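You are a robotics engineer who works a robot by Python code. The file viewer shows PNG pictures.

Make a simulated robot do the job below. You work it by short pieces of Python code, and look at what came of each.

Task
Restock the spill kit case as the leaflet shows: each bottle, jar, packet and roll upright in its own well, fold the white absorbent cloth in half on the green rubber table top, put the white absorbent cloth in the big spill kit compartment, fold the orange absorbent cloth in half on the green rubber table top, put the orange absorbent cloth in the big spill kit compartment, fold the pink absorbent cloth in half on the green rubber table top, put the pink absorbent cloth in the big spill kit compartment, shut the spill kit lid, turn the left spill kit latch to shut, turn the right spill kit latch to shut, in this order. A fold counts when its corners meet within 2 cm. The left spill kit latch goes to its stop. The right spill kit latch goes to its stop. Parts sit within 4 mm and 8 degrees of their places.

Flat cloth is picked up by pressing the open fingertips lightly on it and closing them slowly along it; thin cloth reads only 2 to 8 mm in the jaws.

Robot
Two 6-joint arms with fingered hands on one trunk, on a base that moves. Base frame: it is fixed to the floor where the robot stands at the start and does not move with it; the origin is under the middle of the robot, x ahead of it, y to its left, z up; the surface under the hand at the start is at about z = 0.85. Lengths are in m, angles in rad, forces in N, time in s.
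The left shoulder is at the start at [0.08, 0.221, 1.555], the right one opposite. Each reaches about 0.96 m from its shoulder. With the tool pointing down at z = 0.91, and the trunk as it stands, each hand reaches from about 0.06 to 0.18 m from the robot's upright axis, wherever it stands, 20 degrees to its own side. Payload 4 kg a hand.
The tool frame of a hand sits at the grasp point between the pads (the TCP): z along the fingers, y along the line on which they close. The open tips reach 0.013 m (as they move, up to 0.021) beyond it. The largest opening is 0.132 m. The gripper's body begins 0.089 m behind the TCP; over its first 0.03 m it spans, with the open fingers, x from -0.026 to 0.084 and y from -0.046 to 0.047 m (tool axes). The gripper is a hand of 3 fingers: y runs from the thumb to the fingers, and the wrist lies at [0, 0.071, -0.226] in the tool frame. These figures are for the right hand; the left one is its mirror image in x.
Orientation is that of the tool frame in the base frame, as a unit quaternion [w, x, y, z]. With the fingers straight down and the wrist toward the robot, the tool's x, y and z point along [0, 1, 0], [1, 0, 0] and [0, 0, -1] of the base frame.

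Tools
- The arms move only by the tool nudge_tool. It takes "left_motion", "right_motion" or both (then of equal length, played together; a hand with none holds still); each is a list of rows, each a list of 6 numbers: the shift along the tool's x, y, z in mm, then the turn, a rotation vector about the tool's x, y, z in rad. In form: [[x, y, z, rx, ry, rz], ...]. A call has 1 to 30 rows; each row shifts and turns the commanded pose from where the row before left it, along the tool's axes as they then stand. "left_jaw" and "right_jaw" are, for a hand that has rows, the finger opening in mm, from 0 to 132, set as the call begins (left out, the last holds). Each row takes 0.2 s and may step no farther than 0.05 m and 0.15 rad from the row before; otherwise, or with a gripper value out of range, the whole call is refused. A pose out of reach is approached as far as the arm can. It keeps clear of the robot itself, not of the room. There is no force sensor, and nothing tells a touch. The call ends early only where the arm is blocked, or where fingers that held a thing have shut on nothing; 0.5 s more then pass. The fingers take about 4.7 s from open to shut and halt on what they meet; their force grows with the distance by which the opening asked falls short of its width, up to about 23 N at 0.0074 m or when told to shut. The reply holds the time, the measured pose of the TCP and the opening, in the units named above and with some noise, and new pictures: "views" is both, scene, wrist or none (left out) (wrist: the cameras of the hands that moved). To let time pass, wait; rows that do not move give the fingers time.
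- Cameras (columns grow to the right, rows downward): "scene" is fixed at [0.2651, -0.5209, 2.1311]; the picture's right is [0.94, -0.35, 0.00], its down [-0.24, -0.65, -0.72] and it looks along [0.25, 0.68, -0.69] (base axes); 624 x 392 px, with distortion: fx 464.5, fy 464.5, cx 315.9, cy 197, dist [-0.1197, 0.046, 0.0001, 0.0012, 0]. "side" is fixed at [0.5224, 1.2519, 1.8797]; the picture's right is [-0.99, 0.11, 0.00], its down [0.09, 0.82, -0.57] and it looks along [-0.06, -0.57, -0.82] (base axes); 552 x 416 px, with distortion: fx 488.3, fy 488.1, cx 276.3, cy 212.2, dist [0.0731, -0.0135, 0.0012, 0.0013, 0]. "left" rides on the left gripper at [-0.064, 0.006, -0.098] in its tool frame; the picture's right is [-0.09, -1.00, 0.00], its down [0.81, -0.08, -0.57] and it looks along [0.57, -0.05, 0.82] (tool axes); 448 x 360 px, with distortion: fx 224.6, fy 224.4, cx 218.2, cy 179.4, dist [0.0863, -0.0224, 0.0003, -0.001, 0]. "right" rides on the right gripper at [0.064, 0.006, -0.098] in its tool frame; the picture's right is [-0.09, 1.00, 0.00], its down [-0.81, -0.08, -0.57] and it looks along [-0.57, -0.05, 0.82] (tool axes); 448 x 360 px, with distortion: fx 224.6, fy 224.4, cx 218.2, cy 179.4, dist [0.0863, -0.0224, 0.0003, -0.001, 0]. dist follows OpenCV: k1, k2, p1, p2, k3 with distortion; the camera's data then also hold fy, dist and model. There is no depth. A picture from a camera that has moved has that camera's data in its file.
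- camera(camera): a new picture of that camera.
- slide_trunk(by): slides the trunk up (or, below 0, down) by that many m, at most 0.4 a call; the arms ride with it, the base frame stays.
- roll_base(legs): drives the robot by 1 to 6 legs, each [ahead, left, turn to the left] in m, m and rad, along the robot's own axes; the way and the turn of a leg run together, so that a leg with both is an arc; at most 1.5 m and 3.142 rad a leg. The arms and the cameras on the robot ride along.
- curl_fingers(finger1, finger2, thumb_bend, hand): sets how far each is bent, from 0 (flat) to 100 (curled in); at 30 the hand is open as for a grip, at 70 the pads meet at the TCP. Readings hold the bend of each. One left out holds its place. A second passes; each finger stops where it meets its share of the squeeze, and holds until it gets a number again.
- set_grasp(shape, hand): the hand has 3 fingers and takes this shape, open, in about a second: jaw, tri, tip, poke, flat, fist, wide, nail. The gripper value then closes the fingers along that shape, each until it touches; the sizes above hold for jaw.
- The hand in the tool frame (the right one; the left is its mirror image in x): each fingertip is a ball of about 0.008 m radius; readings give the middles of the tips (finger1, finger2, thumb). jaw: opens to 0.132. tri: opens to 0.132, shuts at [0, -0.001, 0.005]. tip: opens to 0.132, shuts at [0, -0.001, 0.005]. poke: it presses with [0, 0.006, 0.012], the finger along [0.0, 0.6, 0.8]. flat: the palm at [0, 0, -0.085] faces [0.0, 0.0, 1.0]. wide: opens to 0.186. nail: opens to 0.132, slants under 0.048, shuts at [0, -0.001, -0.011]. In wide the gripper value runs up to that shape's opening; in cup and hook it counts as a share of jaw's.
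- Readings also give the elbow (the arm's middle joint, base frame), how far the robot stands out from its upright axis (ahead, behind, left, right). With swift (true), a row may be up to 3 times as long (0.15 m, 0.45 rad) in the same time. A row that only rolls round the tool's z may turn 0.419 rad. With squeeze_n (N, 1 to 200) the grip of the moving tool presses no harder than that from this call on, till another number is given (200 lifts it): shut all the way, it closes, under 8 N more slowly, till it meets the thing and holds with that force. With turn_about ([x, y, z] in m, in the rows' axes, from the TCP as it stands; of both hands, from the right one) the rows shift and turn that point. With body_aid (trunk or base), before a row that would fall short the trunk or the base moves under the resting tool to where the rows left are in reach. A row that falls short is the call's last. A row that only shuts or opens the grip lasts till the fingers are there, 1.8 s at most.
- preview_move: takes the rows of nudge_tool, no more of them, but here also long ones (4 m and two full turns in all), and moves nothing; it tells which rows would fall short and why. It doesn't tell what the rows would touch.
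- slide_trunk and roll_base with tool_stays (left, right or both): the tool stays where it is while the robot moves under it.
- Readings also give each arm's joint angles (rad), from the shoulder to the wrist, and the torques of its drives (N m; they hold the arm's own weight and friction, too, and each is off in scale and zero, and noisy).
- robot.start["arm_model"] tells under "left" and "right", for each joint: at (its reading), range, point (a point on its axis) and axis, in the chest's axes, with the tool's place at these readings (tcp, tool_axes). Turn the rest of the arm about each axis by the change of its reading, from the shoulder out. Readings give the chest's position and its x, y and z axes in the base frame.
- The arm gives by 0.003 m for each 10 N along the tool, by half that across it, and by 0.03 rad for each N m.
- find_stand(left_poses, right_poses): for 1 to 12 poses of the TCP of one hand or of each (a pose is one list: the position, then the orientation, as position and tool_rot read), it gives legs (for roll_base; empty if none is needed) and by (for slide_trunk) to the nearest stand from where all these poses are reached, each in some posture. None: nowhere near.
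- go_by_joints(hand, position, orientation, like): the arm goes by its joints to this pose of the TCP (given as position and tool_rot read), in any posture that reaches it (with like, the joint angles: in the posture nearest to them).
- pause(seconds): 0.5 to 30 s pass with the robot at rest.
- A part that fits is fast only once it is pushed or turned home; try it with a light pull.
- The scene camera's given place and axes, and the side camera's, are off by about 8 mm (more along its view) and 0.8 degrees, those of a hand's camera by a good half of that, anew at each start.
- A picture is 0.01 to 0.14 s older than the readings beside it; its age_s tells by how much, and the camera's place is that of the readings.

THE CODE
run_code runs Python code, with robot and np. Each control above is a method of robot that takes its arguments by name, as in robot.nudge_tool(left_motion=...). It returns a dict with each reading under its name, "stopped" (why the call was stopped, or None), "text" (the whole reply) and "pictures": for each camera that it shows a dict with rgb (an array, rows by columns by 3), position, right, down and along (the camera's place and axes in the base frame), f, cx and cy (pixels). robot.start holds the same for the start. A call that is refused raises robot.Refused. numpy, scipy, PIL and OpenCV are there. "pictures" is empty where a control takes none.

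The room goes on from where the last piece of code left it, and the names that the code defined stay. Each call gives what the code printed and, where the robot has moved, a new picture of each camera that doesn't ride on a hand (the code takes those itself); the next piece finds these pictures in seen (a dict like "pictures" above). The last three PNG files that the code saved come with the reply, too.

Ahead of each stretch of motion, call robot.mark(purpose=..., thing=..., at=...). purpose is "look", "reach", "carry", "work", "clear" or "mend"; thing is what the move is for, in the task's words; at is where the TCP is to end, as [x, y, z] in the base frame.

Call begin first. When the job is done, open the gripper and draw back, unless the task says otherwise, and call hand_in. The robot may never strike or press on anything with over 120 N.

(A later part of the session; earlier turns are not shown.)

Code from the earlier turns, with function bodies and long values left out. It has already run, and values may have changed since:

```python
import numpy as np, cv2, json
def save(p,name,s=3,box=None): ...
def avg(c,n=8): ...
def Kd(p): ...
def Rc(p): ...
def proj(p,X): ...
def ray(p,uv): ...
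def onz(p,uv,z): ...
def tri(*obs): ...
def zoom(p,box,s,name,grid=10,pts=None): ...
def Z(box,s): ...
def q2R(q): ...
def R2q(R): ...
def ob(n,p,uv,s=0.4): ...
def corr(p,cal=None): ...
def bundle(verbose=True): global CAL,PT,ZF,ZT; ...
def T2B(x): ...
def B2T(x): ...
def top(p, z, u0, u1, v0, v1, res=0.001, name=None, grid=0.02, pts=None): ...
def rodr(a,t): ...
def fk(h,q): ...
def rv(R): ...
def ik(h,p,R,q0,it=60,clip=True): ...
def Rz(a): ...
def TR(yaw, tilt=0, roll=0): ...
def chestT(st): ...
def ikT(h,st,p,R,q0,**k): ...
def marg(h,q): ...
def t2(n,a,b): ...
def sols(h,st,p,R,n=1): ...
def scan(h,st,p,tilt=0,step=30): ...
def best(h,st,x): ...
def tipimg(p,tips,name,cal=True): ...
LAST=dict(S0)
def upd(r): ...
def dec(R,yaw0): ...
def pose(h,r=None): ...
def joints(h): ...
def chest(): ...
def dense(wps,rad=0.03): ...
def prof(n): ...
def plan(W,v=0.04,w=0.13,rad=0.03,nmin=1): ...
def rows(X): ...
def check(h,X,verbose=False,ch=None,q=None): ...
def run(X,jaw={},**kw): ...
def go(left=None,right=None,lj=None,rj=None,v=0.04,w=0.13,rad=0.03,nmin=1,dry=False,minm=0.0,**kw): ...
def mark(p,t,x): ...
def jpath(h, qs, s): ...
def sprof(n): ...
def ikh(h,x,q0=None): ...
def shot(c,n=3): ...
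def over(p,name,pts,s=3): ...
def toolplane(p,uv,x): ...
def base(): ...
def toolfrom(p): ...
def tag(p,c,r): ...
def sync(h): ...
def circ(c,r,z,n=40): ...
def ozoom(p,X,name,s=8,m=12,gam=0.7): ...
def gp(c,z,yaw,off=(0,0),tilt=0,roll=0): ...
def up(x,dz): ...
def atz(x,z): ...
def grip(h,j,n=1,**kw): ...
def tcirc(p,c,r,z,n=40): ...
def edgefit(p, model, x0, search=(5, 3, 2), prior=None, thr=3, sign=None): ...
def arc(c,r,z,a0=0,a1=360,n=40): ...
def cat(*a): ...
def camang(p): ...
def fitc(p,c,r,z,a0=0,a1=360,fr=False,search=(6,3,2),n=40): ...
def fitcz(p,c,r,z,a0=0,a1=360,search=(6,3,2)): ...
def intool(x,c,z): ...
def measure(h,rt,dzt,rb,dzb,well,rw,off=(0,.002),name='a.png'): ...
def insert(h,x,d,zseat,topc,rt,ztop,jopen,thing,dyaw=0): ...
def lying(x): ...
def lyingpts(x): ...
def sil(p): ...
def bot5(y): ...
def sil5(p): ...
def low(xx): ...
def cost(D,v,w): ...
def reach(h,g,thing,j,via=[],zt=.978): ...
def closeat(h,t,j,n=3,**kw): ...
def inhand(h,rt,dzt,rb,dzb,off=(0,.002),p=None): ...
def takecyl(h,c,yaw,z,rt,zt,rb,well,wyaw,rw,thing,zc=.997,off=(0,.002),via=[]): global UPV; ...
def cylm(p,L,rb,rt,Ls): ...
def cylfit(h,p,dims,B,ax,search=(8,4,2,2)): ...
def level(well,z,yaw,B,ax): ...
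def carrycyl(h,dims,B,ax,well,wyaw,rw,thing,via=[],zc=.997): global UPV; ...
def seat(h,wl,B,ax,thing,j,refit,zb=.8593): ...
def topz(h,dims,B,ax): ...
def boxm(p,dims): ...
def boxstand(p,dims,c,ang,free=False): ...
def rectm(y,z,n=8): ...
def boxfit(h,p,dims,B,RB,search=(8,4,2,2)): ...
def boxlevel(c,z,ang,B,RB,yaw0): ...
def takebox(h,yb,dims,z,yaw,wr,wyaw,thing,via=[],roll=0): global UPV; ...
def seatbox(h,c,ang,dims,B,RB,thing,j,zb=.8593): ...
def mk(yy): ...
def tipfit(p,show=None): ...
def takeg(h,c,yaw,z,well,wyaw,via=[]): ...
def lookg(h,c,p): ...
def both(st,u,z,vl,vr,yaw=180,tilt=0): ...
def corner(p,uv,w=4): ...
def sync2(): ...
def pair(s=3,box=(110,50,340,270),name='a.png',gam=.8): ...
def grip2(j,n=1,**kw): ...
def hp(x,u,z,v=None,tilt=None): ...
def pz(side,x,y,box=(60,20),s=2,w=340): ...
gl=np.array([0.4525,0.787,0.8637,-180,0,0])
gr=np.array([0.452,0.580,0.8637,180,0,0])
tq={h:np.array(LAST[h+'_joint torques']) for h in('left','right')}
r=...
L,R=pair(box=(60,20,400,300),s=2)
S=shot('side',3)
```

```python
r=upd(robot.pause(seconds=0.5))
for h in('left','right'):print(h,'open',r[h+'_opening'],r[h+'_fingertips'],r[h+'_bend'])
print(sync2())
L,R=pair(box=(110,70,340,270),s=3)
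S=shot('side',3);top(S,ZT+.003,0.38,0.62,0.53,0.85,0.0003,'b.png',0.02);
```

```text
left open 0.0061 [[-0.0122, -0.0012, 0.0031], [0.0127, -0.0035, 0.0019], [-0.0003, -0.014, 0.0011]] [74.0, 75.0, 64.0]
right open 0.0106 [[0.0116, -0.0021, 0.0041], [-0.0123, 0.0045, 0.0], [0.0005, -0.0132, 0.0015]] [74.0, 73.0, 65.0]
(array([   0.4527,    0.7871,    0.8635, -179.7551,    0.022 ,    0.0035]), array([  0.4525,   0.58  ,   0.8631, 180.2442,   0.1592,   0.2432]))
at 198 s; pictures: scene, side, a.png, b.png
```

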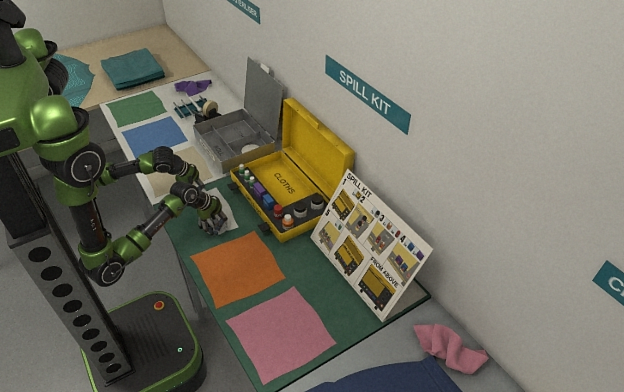

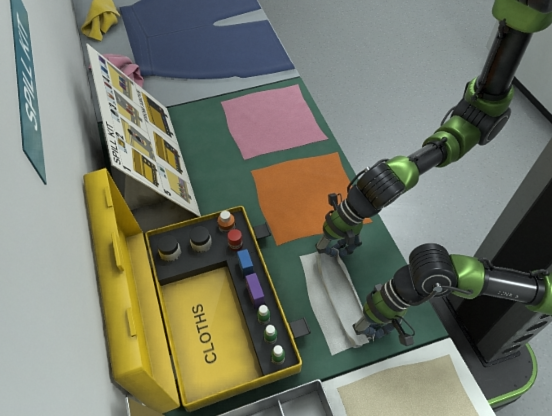

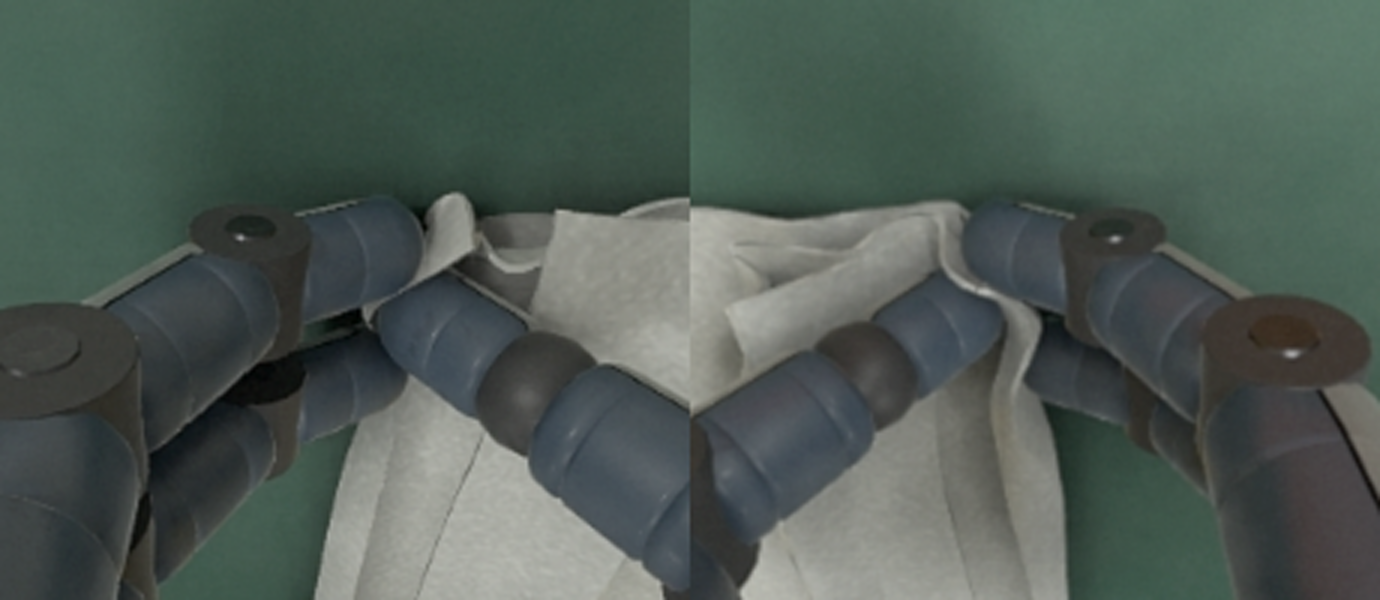

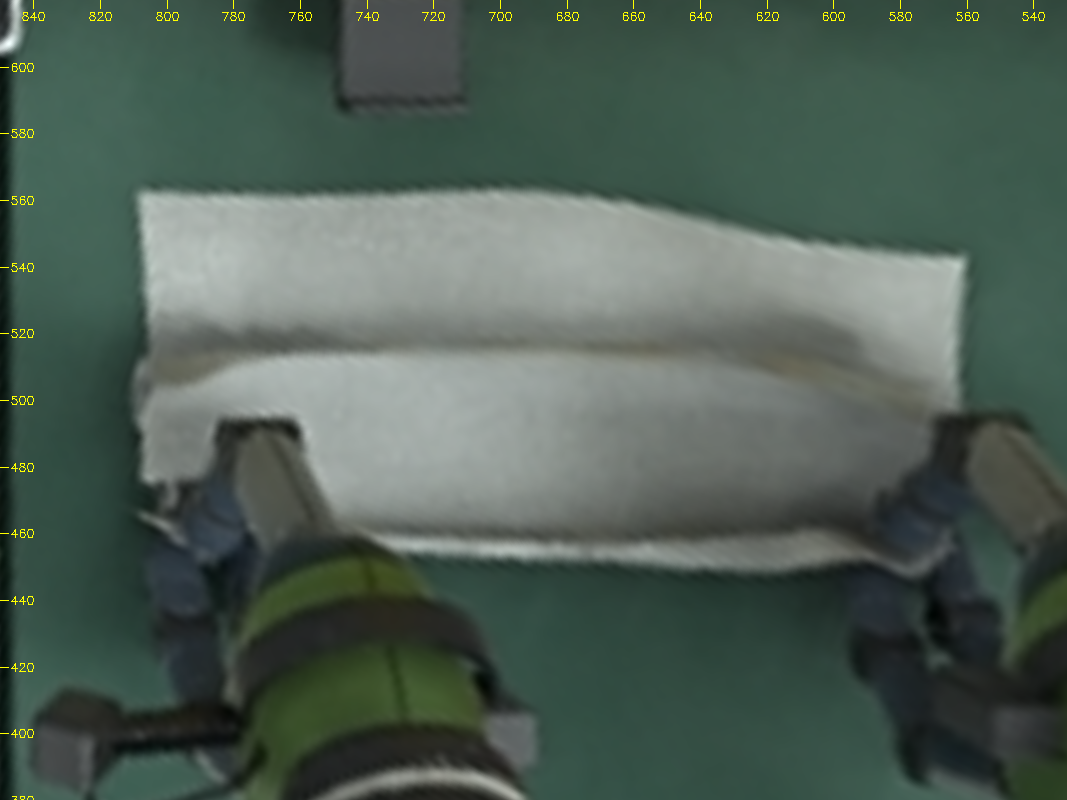

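```python
xl,xr=sync2();SLOW=[0.90,0.868,0.008];UPV=.008
mark('mend','white absorbent cloth',hp(xl,.5,1.015))
go(left=[hp(xl,.46,.92),hp(xl,.50,1.015)],right=[hp(xr,.46,.92),hp(xr,.50,1.015)],v=.018)
L,R=pair(box=(10,0,448,360),s=2)
S=shot('side',3);zoom(S,(250,190,450,380),6,'b.png')
S2=shot('scene',3);zoom(S2,(150,140,280,260),8,'c.png')
```

```text
left n 12 at [   0.4998    0.7863    1.015  -179.7765   -0.0181    0.161 ] err mm [-0.2 -0.7  0. ] open 0.0058 t 201.4
right n 12 at [  0.5022   0.5797   1.0144 180.1521   0.0355   0.4118] err mm [ 2.2 -0.3 -0.6] open 0.0093 t 201.4
at 202 s; pictures: scene, side, a.png, b.png, c.png
```

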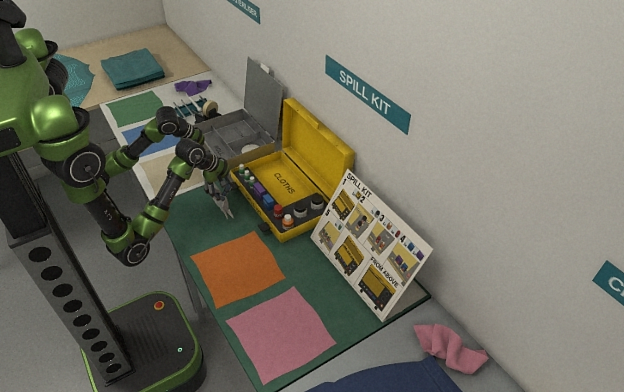

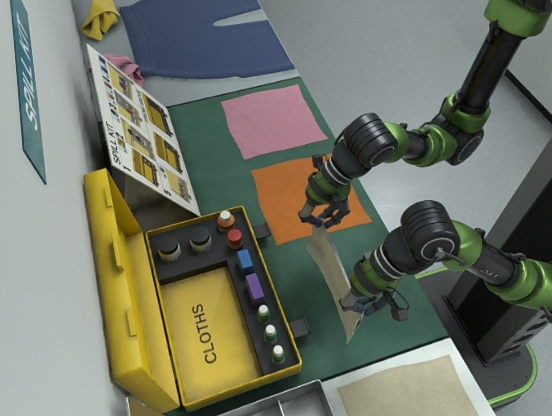

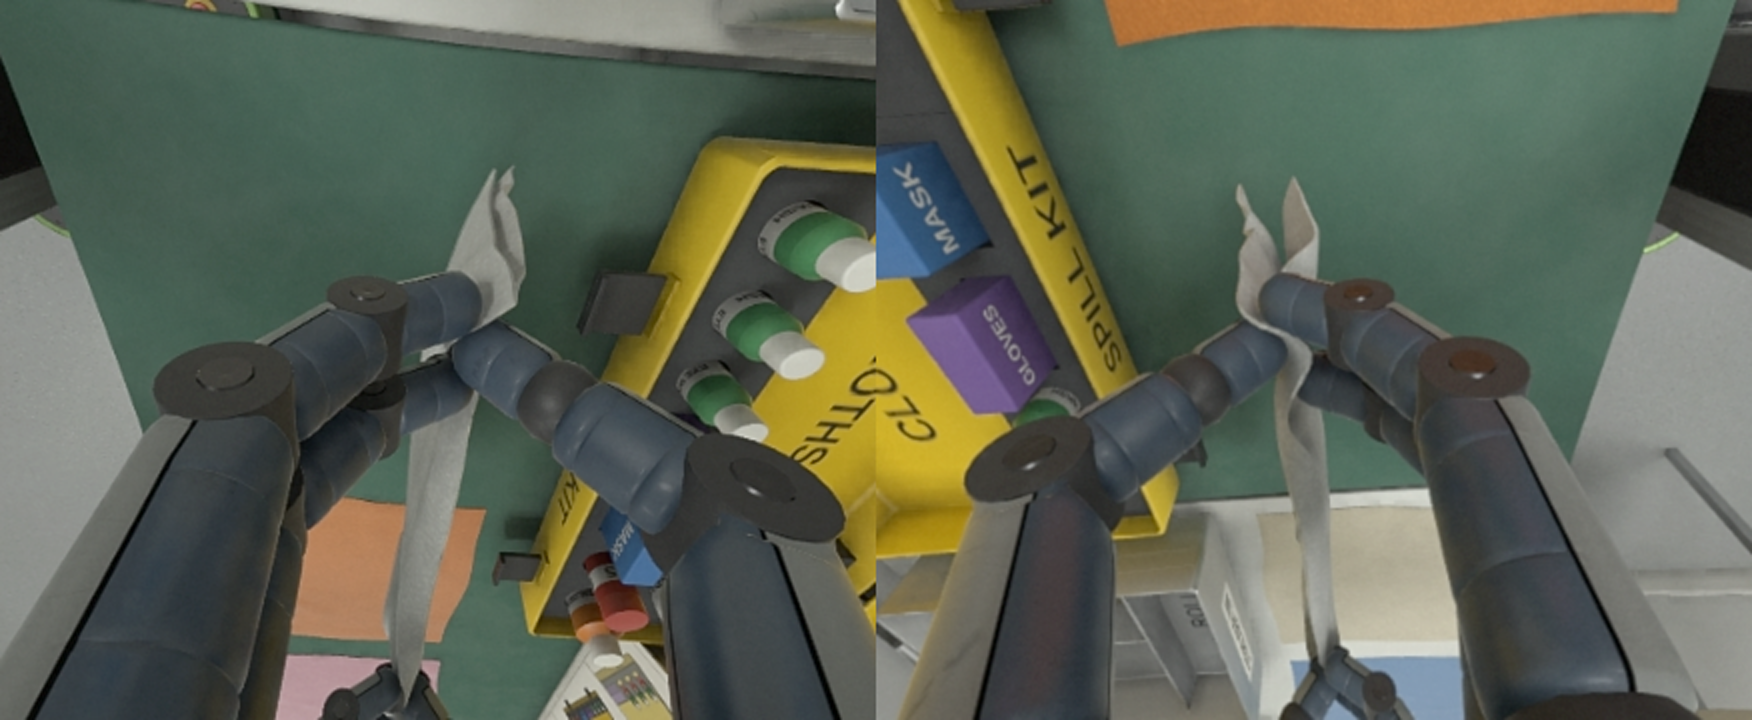

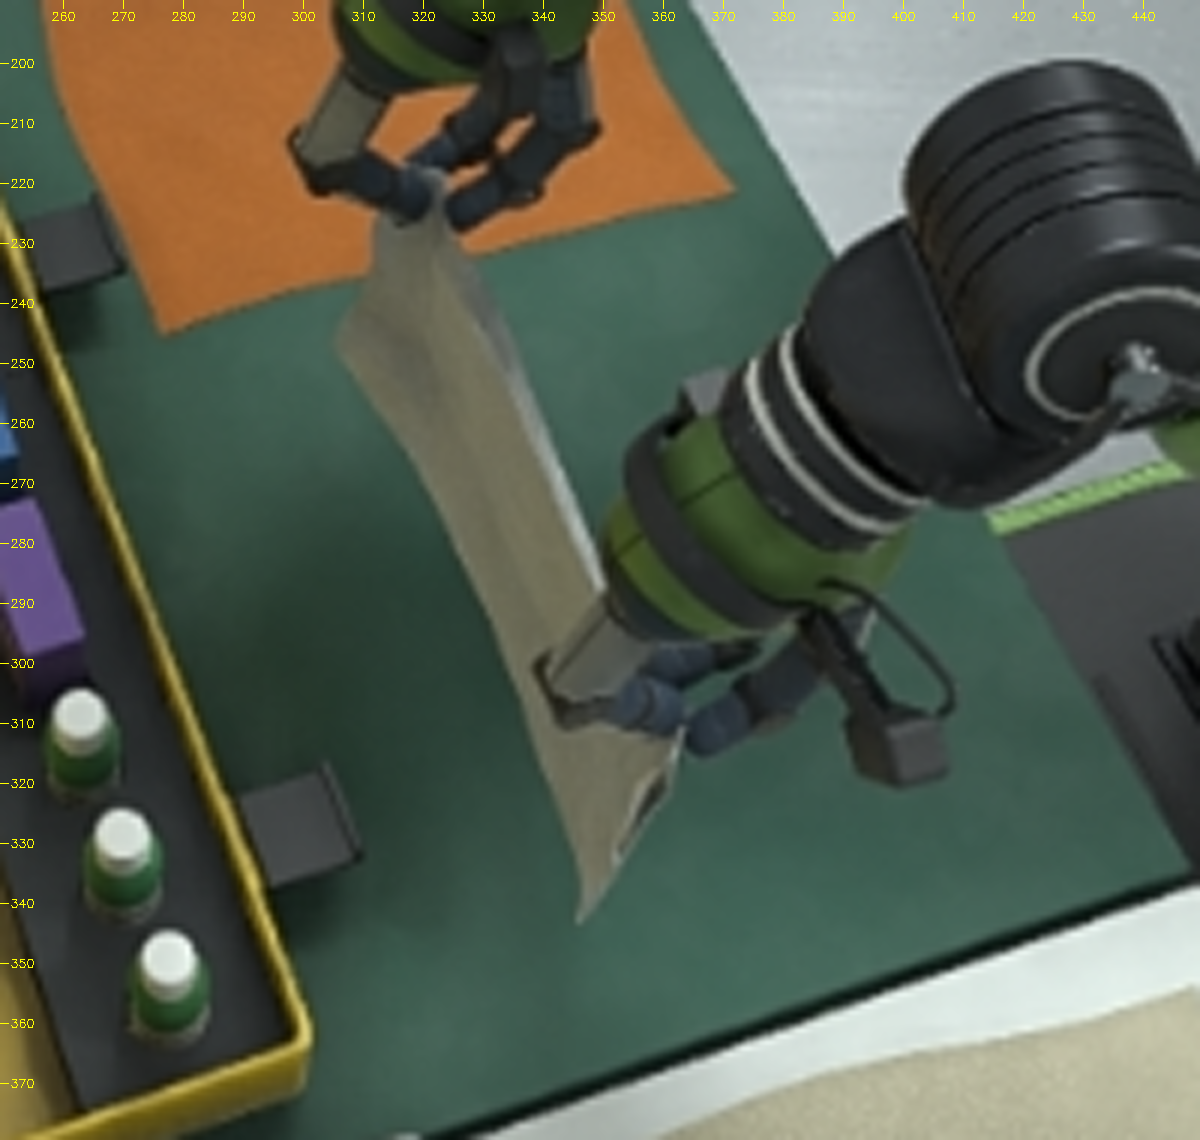

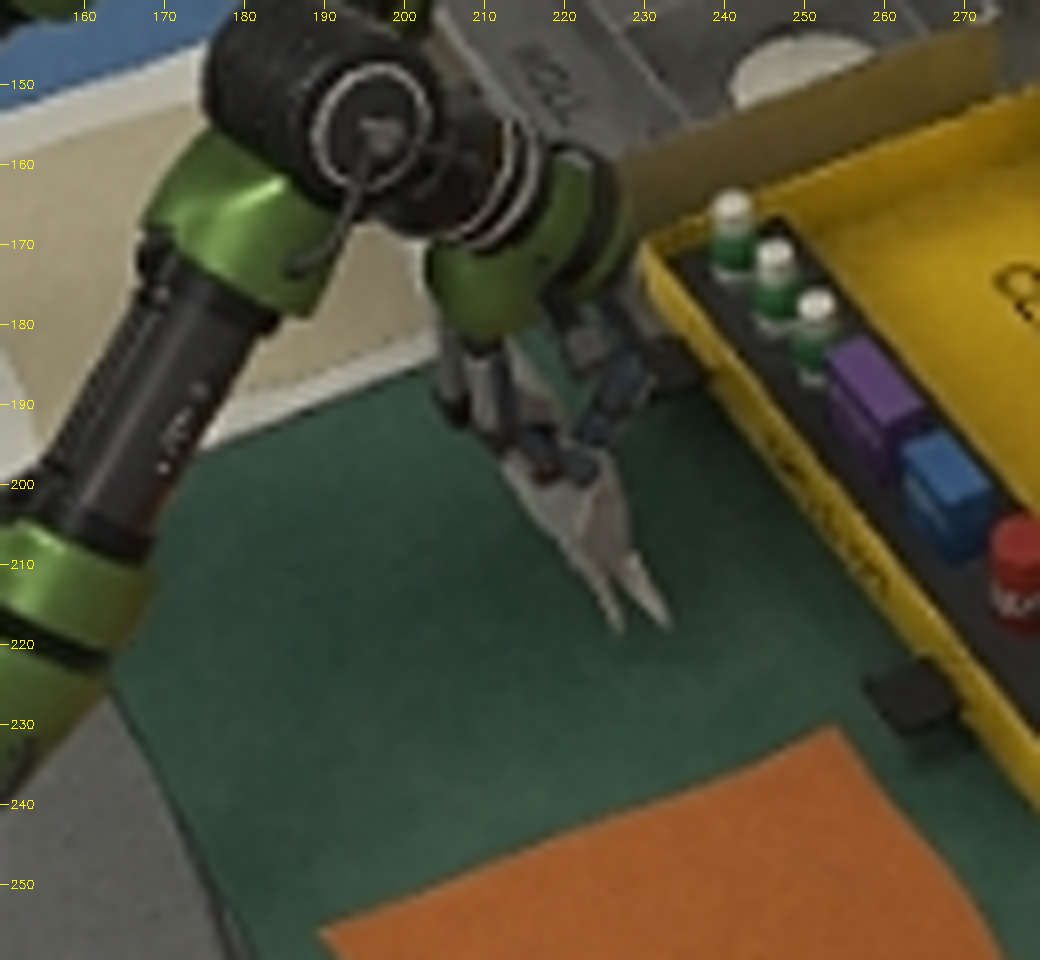

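```python
bx=(10,0);zc_=Z((150,140),8);zs_=Z((250,190),6)
for n,a,b in[('R far',(1241,185),(670,629)),('R near',(1294,177),(622,634))]:
    X_,e=tri((corr(R),pz('R',*a,box=bx,w=438)),(corr(S2),zc_(*b)));print(n,B2T(X_),e)
X_,e=tri((corr(L),pz('L',513,166,box=bx,w=438)),(corr(S),zs_(580,924)));print('L far',B2T(X_),e)
```

```text
R far [0.5299 0.5655 0.8988] [0.7, 0.7]
R near [0.5047 0.5602 0.9146] [1.2, 1.2]
L far [0.5344 0.8083 0.8994] [0.8, 0.8]
at 202 s; pictures: none, as the robot has not moved
```

```python
xl,xr=sync2();SLOW=None
path=[(0.385,0.998),(0.40,0.968),(0.515,0.888),(0.527,0.873)]
mark('mend','white absorbent cloth',hp(xl,*path[-1]))
go(left=[hp(xl,*a) for a in path],right=[hp(xr,*a) for a in path],v=.018,rad=[.03,.02,.01])
L,R=pair(box=(60,20,400,300),s=2,name='c.png')
def release(wl_,wr,j=34,wait=3,v=.02,rad=.015):
    X=plan({'left':wl_,'right':wr},v=v,rad=rad)
    X={h:np.vstack([np.repeat(X[h][:1],wait,0),X[h]]) for h in X}
    return run(X,{'left':j,'right':j})
xl,xr=sync2();mark('clear','white absorbent cloth',hp(xl,.525,.90))
release([hp(xl,.525,.90)],[hp(xr,.525,.90)],j=36,v=.012)
L,R=pair(box=(20,20,420,300),s=2)
S=shot('side',3);top(S,ZT+.003,0.36,0.62,0.53,0.85,0.0003,'b.png',0.02);
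```

```text
left n 19 at [   0.5284    0.7864    0.8731 -179.7765   -0.0181    0.161 ] err mm [ 1.4 -0.5  0.1] open 0.0058 t 207.0
right n 19 at [  0.5277   0.5799   0.8728 180.0629   0.1253   0.3399] err mm [ 0.7 -0.4 -0.2] open 0.009 t 207.0
left n 7 at [   0.5243    0.787     0.9    -179.7765   -0.0181    0.161 ] err mm [-0.7  0.   0. ] open 0.0368 t 209.5
right n 7 at [  0.5268   0.5801   0.9001 180.0629   0.1253   0.3399] err mm [ 1.8 -0.4  0.1] open 0.0362 t 209.5
at 210 s; pictures: scene, side, c.png, a.png, b.png
```

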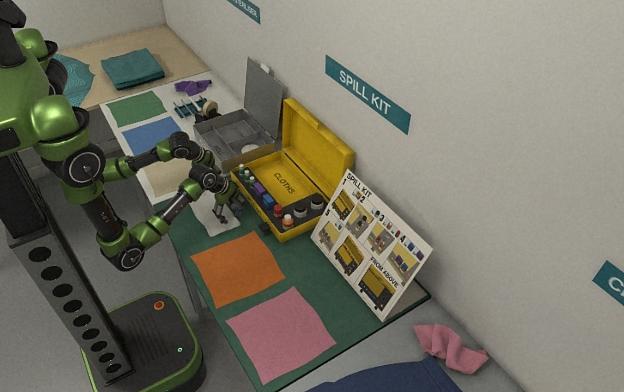

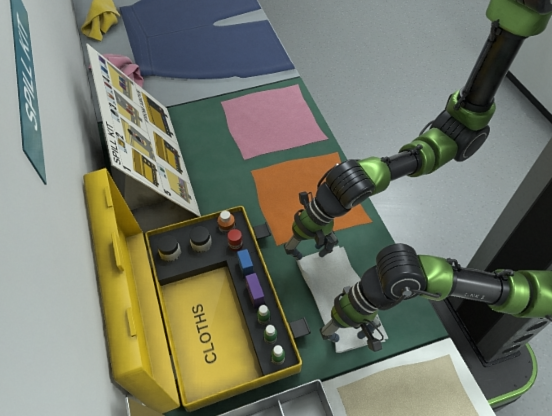

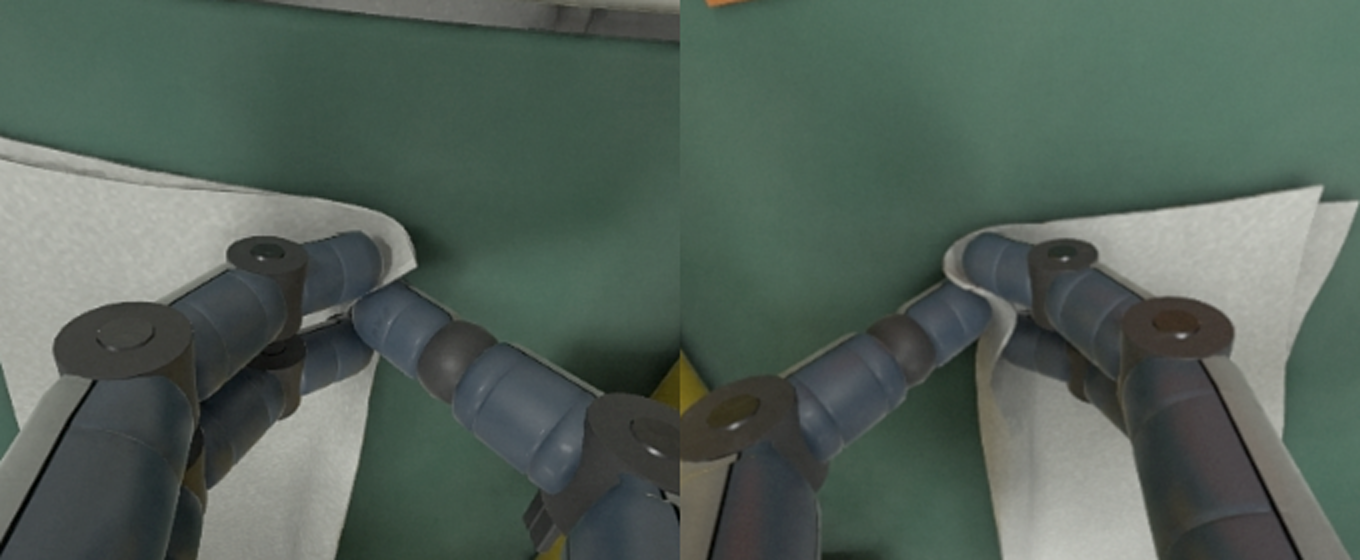

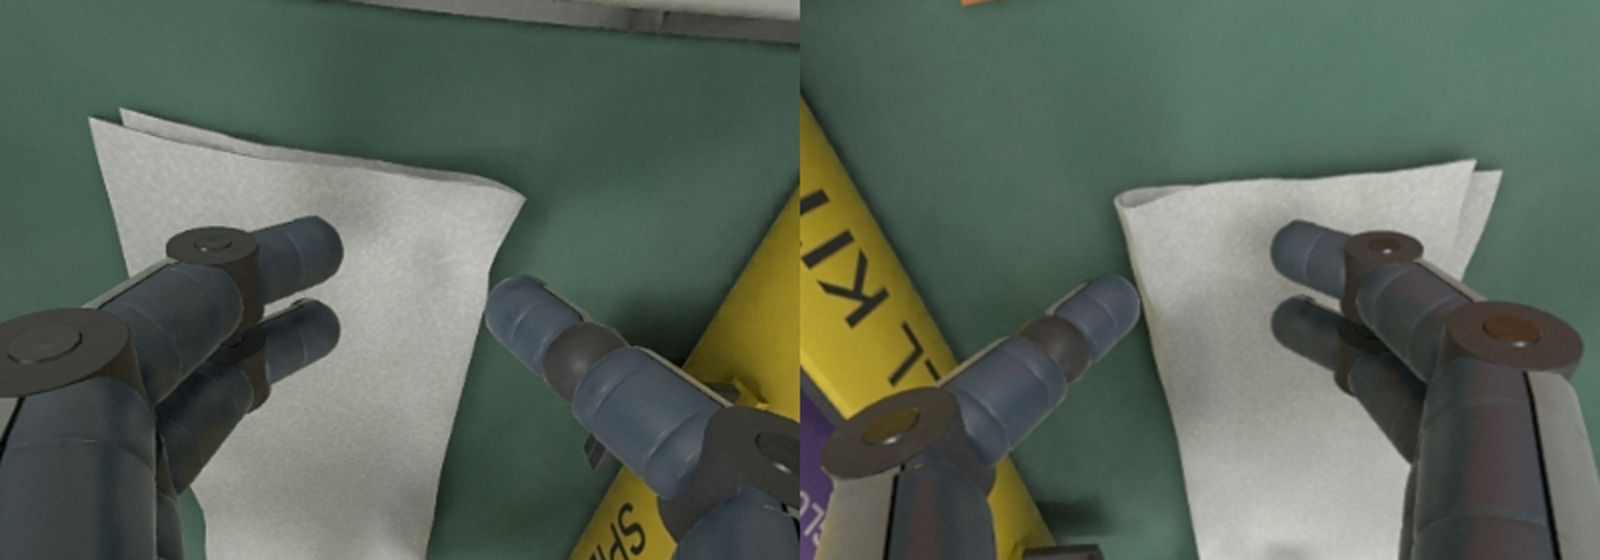

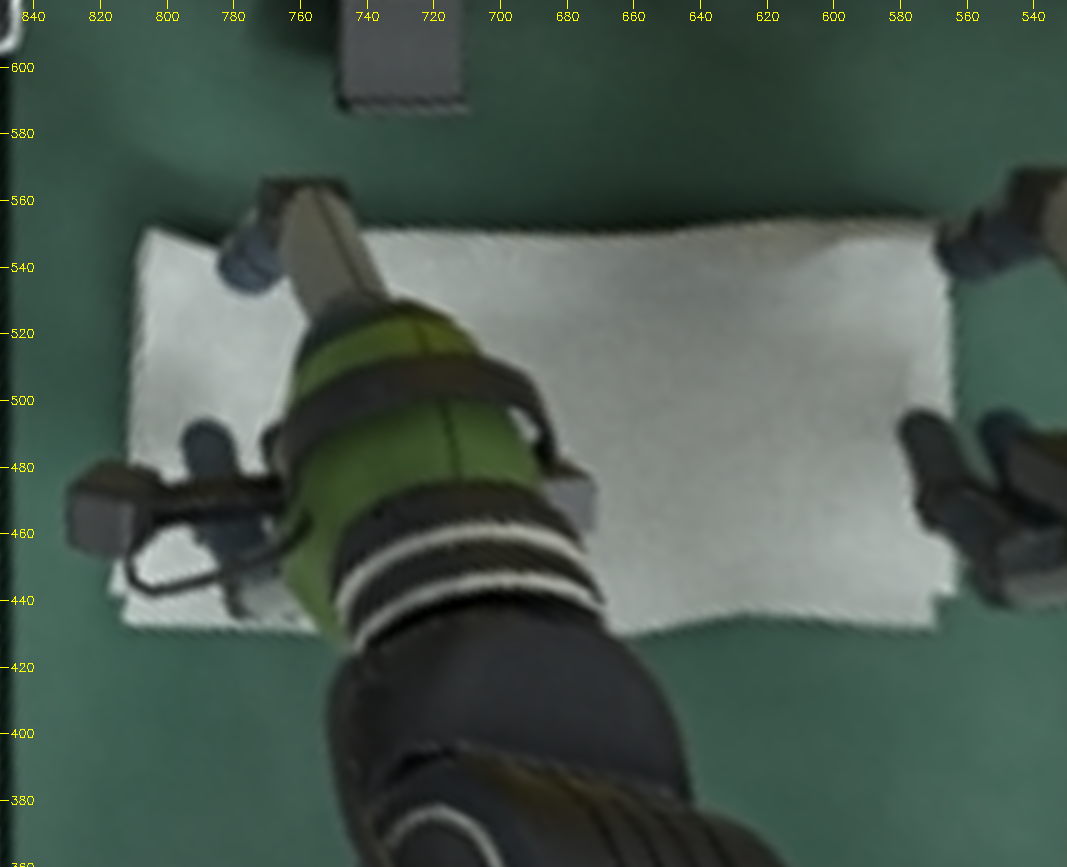

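```python
bx=(20,20)
def cdist(P_,sd_,a,b,bx,w):
    A=B2T(onz(corr(P_),pz(sd_,*a,box=bx,w=w),ZT+.002));Bq=B2T(onz(corr(P_),pz(sd_,*b,box=bx,w=w),ZT));print(sd_,'top',A,'bottom',Bq,'gap mm',round(np.linalg.norm(A-Bq)*1000,1))
cdist(L,'L',(88,117),(120,108),bx,400);cdist(R,'R',(1475,159),(1502,170),bx,400)
print('nose',B2T(onz(corr(L),pz('L',500,245,box=bx,w=400),ZT+.005)),B2T(onz(corr(R),pz('R',1127,245,box=bx,w=400),ZT+.005)))
def pinch(gl,gr,j,dl,dr,n=6,thing='white absorbent cloth',hover=.888):
    global SLOW
    SLOW=[0.89,0.868,0.005];xl,xr=sync2();mark('reach',thing,gl)
    X=plan({'left':[atz(gl,hover),gl],'right':[atz(gr,hover),gr]},v=.02,rad=.008)
    run(X,{'left':j,'right':j});xl,xr=sync2();print(xl,xr)
    La,Ra=pair(box=(110,70,340,270),s=3,name='c.png')
    rw={}
    for h,x,g_,d in(('left',xl,gl,dl),('right',xr,gr,dr)):
        dz=-min(.001,max(0,.0018-(x[2]-g_[2])))
        Xs=np.array([x+[d*s,0,dz*min(1,s*3),0,0,0] for s in np.linspace(0,1,n+1)]);rw[h]=rows(Xs)+[[0]*6]*4
    r=upd(robot.nudge_tool(left_motion=rw['left'],right_motion=rw['right'],left_jaw=0,right_jaw=0))
    for h in('left','right'):print(h,'open',r[h+'_opening'],r[h+'_fingertips'],r[h+'_bend'])
    print(r['stopped'],r['clock'],sync2())
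    return pair(box=(60,20,400,300),s=2)
gl=np.array([0.5375,0.786,0.8635,-180,-4,0]);gr=np.array([0.5495,0.584,0.8635,180,-4,0])
L,R=pinch(gl,gr,21,-.0135,-.0265)
S=shot('side',3);top(S,ZT+.003,0.36,0.62,0.53,0.85,0.0003,'b.png',0.02);
```

```text
L top [0.433  0.8119 0.8537] bottom [0.4409 0.8148 0.8517] gap mm 8.7
R top [0.4392 0.5634 0.8537] bottom [0.429  0.5684 0.8517] gap mm 11.6
nose [0.5539 0.7873 0.8567] [0.5534 0.581  0.8567]
left n 6 at [   0.5384    0.7856    0.8655 -180.1734   -3.5981    0.0975] err mm [ 0.9 -0.4  2. ] open 0.0208 t 211.3
right n 6 at [  0.5505   0.5835   0.8655 180.1418  -3.8656   0.3023] err mm [ 1.  -0.5  2. ] open 0.0214 t 211.3
[   0.5384    0.7861    0.8654 -180.1942   -3.6556   -0.0215] [  0.5491   0.584    0.8656 180.1574  -3.8762   0.1016]
left open 0.0 [[-0.0116, 0.0032, 0.0053], [0.0115, 0.001, 0.004], [0.0003, -0.0077, 0.0036]] [72.0, 73.0, 70.0]
right open 0.0 [[0.0123, 0.0041, 0.0052], [-0.0125, 0.0029, 0.0056], [0.0004, -0.0103, 0.0049]] [72.0, 72.0, 70.0]
None 213.5 (array([   0.527 ,    0.7855,    0.8661, -180.2127,   -3.4661,    0.1425]), array([  0.5249,   0.5846,   0.8666, 180.1354,  -3.5633,  -0.0292]))
at 214 s; pictures: scene, side, c.png, a.png, b.png
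```

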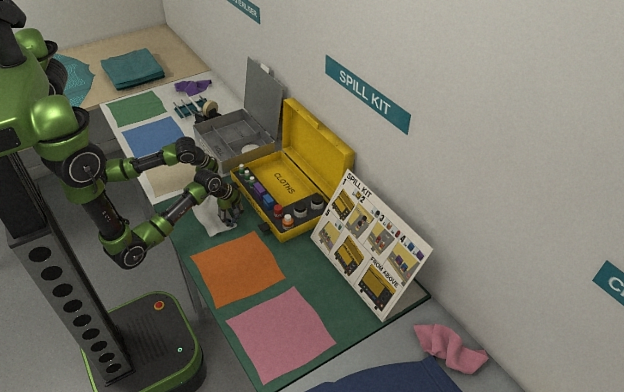

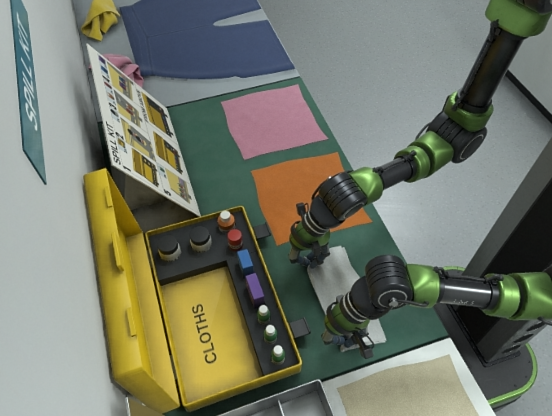

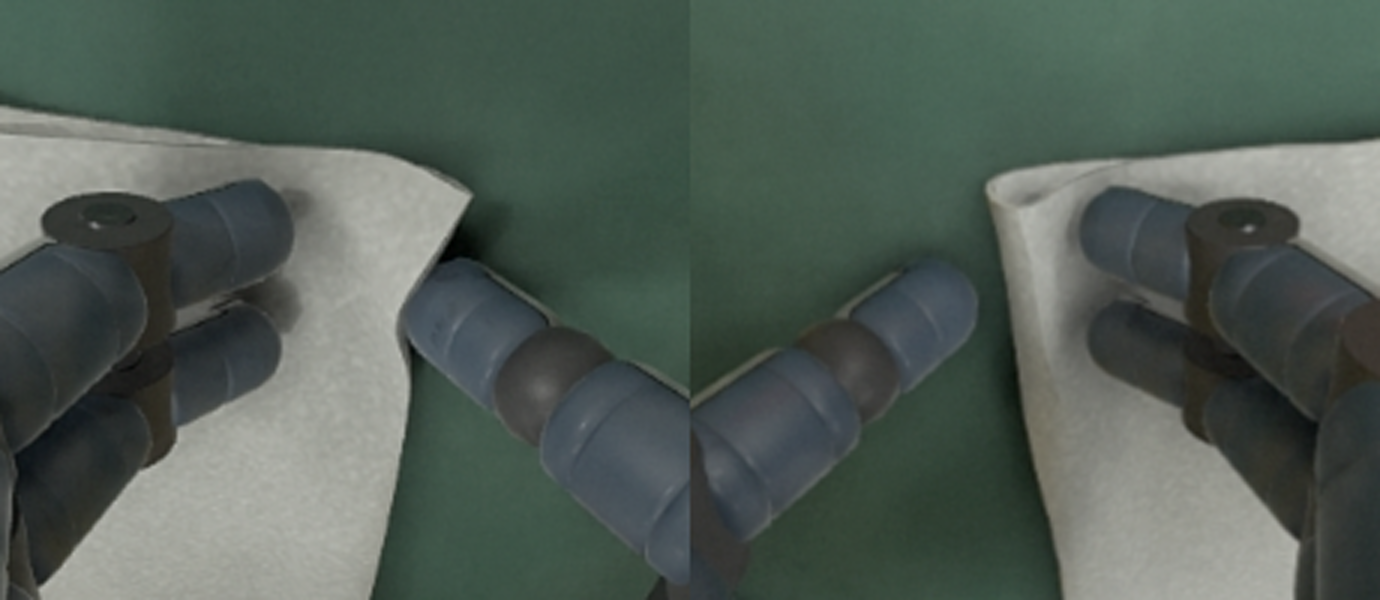

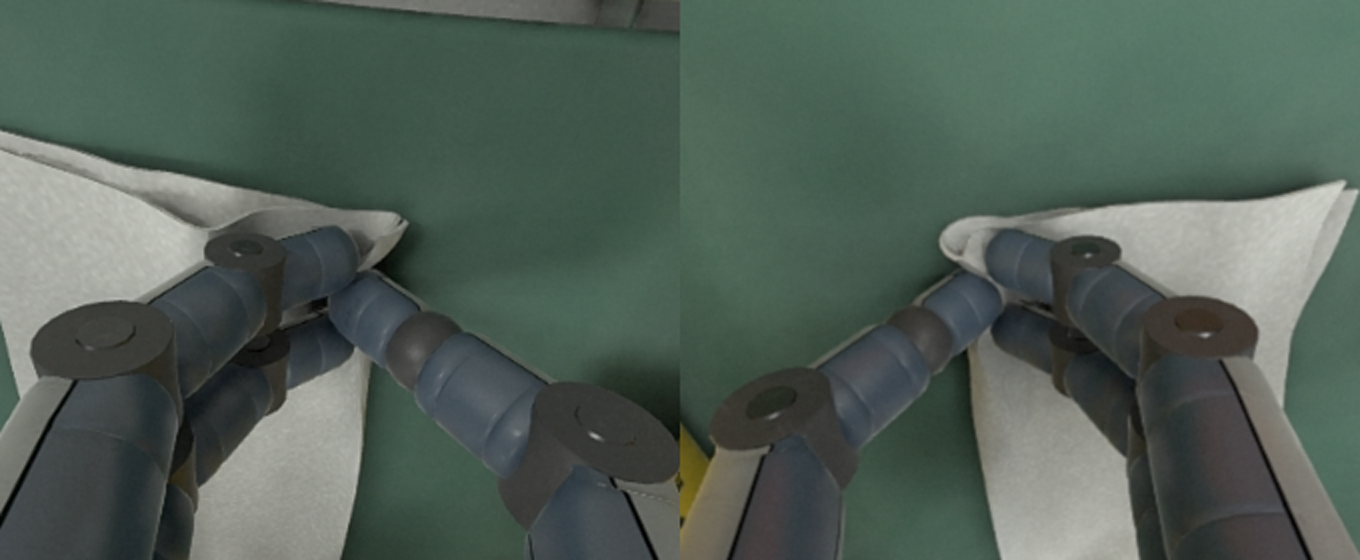

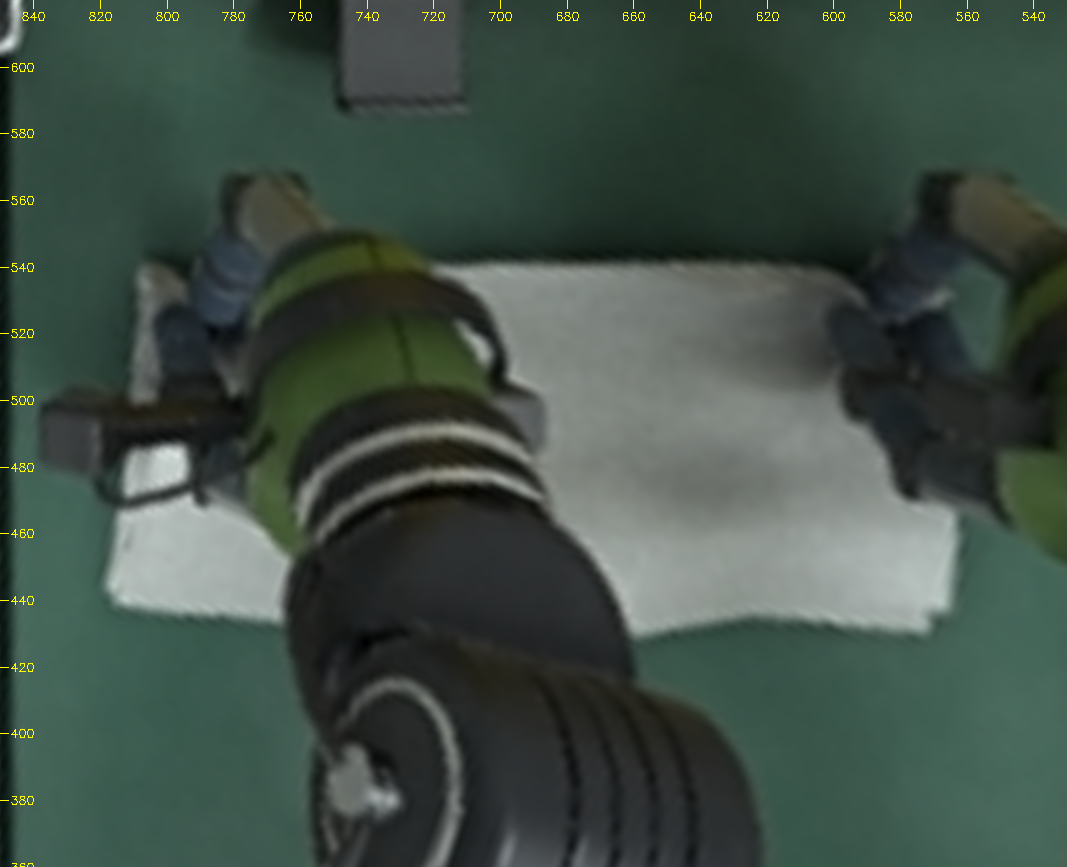

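```python
xl,xr=sync2();SLOW=None
mark('carry','white absorbent cloth',(0.75,0.775,0.90))
dv=np.array([-.003,0,.02,0,0,0])
go(left=[xl+dv],right=[xr+dv],v=.008)
for h in('left','right'):print(LAST[h+'_fingertips'],LAST[h+'_bend'])
L,R=pair(box=(110,70,340,270),s=3)
S=shot('side',3);top(S,ZT+.003,0.36,0.62,0.53,0.85,0.0003,'b.png',0.02);
```

```text
left n 4 at [   0.5226    0.7853    0.884  -180.3344   -3.7596    0.0853] err mm [-1.4 -0.2 -2.1] open 0.0 t 214.7
right n 4 at [  0.5212   0.5836   0.8832 180.142   -4.0265   0.2843] err mm [-0.7 -1.1 -3.4] open 0.0 t 214.7
[[-0.0116, 0.0032, 0.0053], [0.0115, 0.0005, 0.0048], [-0.0005, -0.0042, 0.0032]] [72.0, 73.0, 70.0]
[[0.0123, 0.0041, 0.0052], [-0.0119, 0.0017, 0.0052], [0.0005, -0.009, 0.0051]] [71.0, 72.0, 70.0]
at 215 s; pictures: scene, side, a.png, b.png
```

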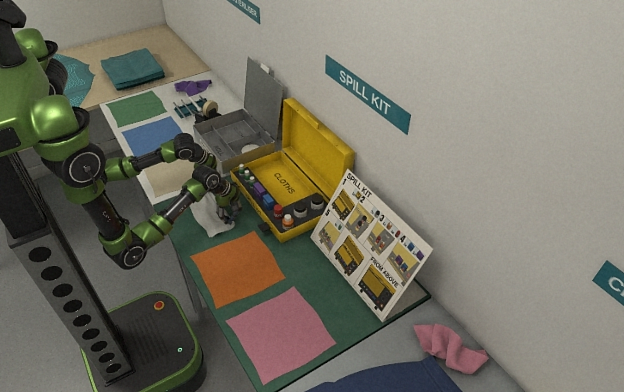

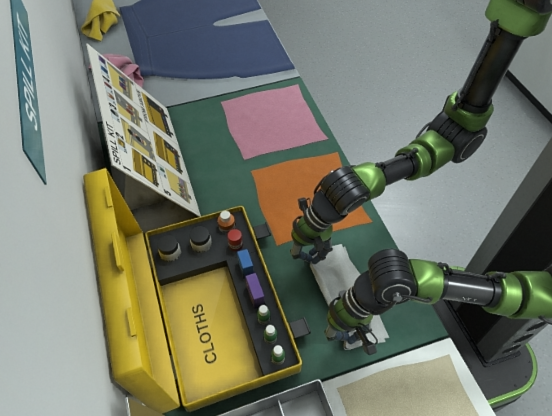

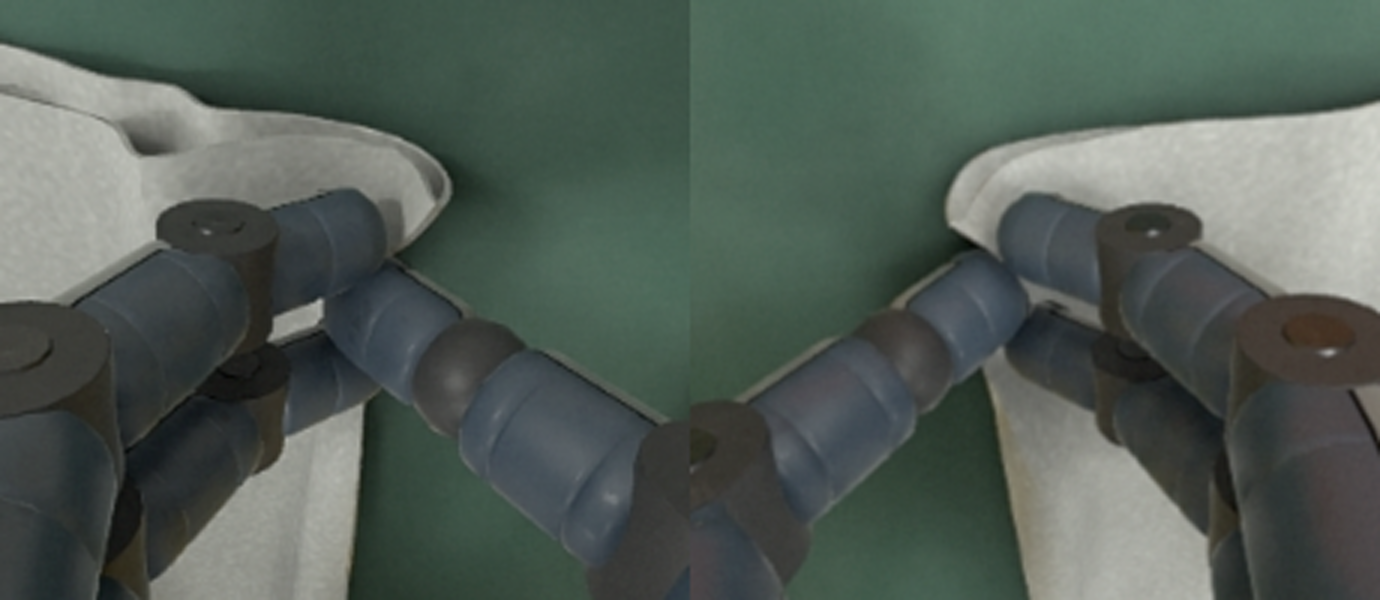

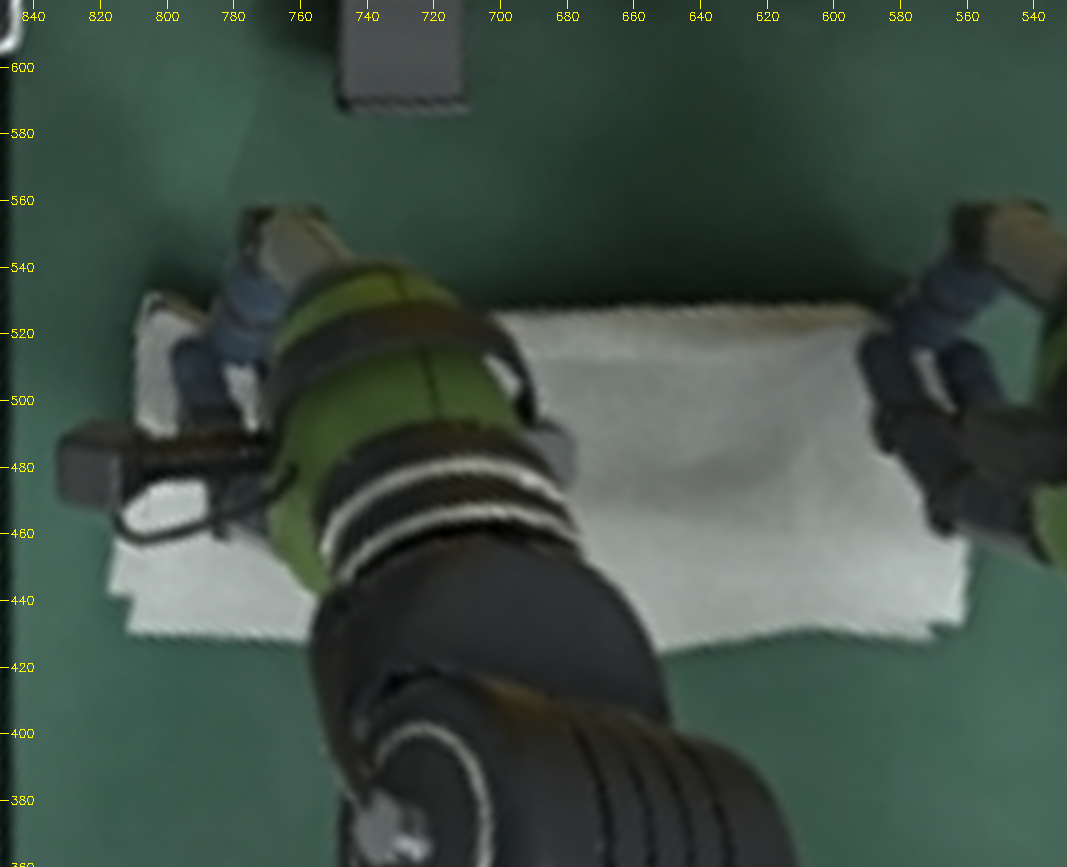

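```python
L=shot('left',6);R=shot('right',6)
def gam(im,g=.6): return (255*(im/255.)**g).astype(np.uint8)
save(gam(np.hstack([L['rgb'][105:215,170:280],R['rgb'][105:215,160:270]])),'a.png',7)
ul=proj(corr(L),T2B(pose('right')[:3]));ur=proj(corr(R),T2B(pose('left')[:3]));print(ul,ur)
def crop(p,c,w,h):
    im=cv2.copyMakeBorder(p['rgb'],100,100,100,100,cv2.BORDER_CONSTANT);x,y=int(c[0])+100,int(c[1])+100;return im[y-h:y+h,x-w:x+w]
save(gam(np.hstack([crop(L,ul-[0,15],45,35),crop(R,ur-[0,15],45,35)]),.8),'b.png',8)
S2=shot('scene',6);zoom(S2,(190,185,260,245),14,'c.png')
```

```text
[202.4557 346.107 ] [228.7911 337.655 ]
at 215 s; pictures: a.png, b.png, c.png
```

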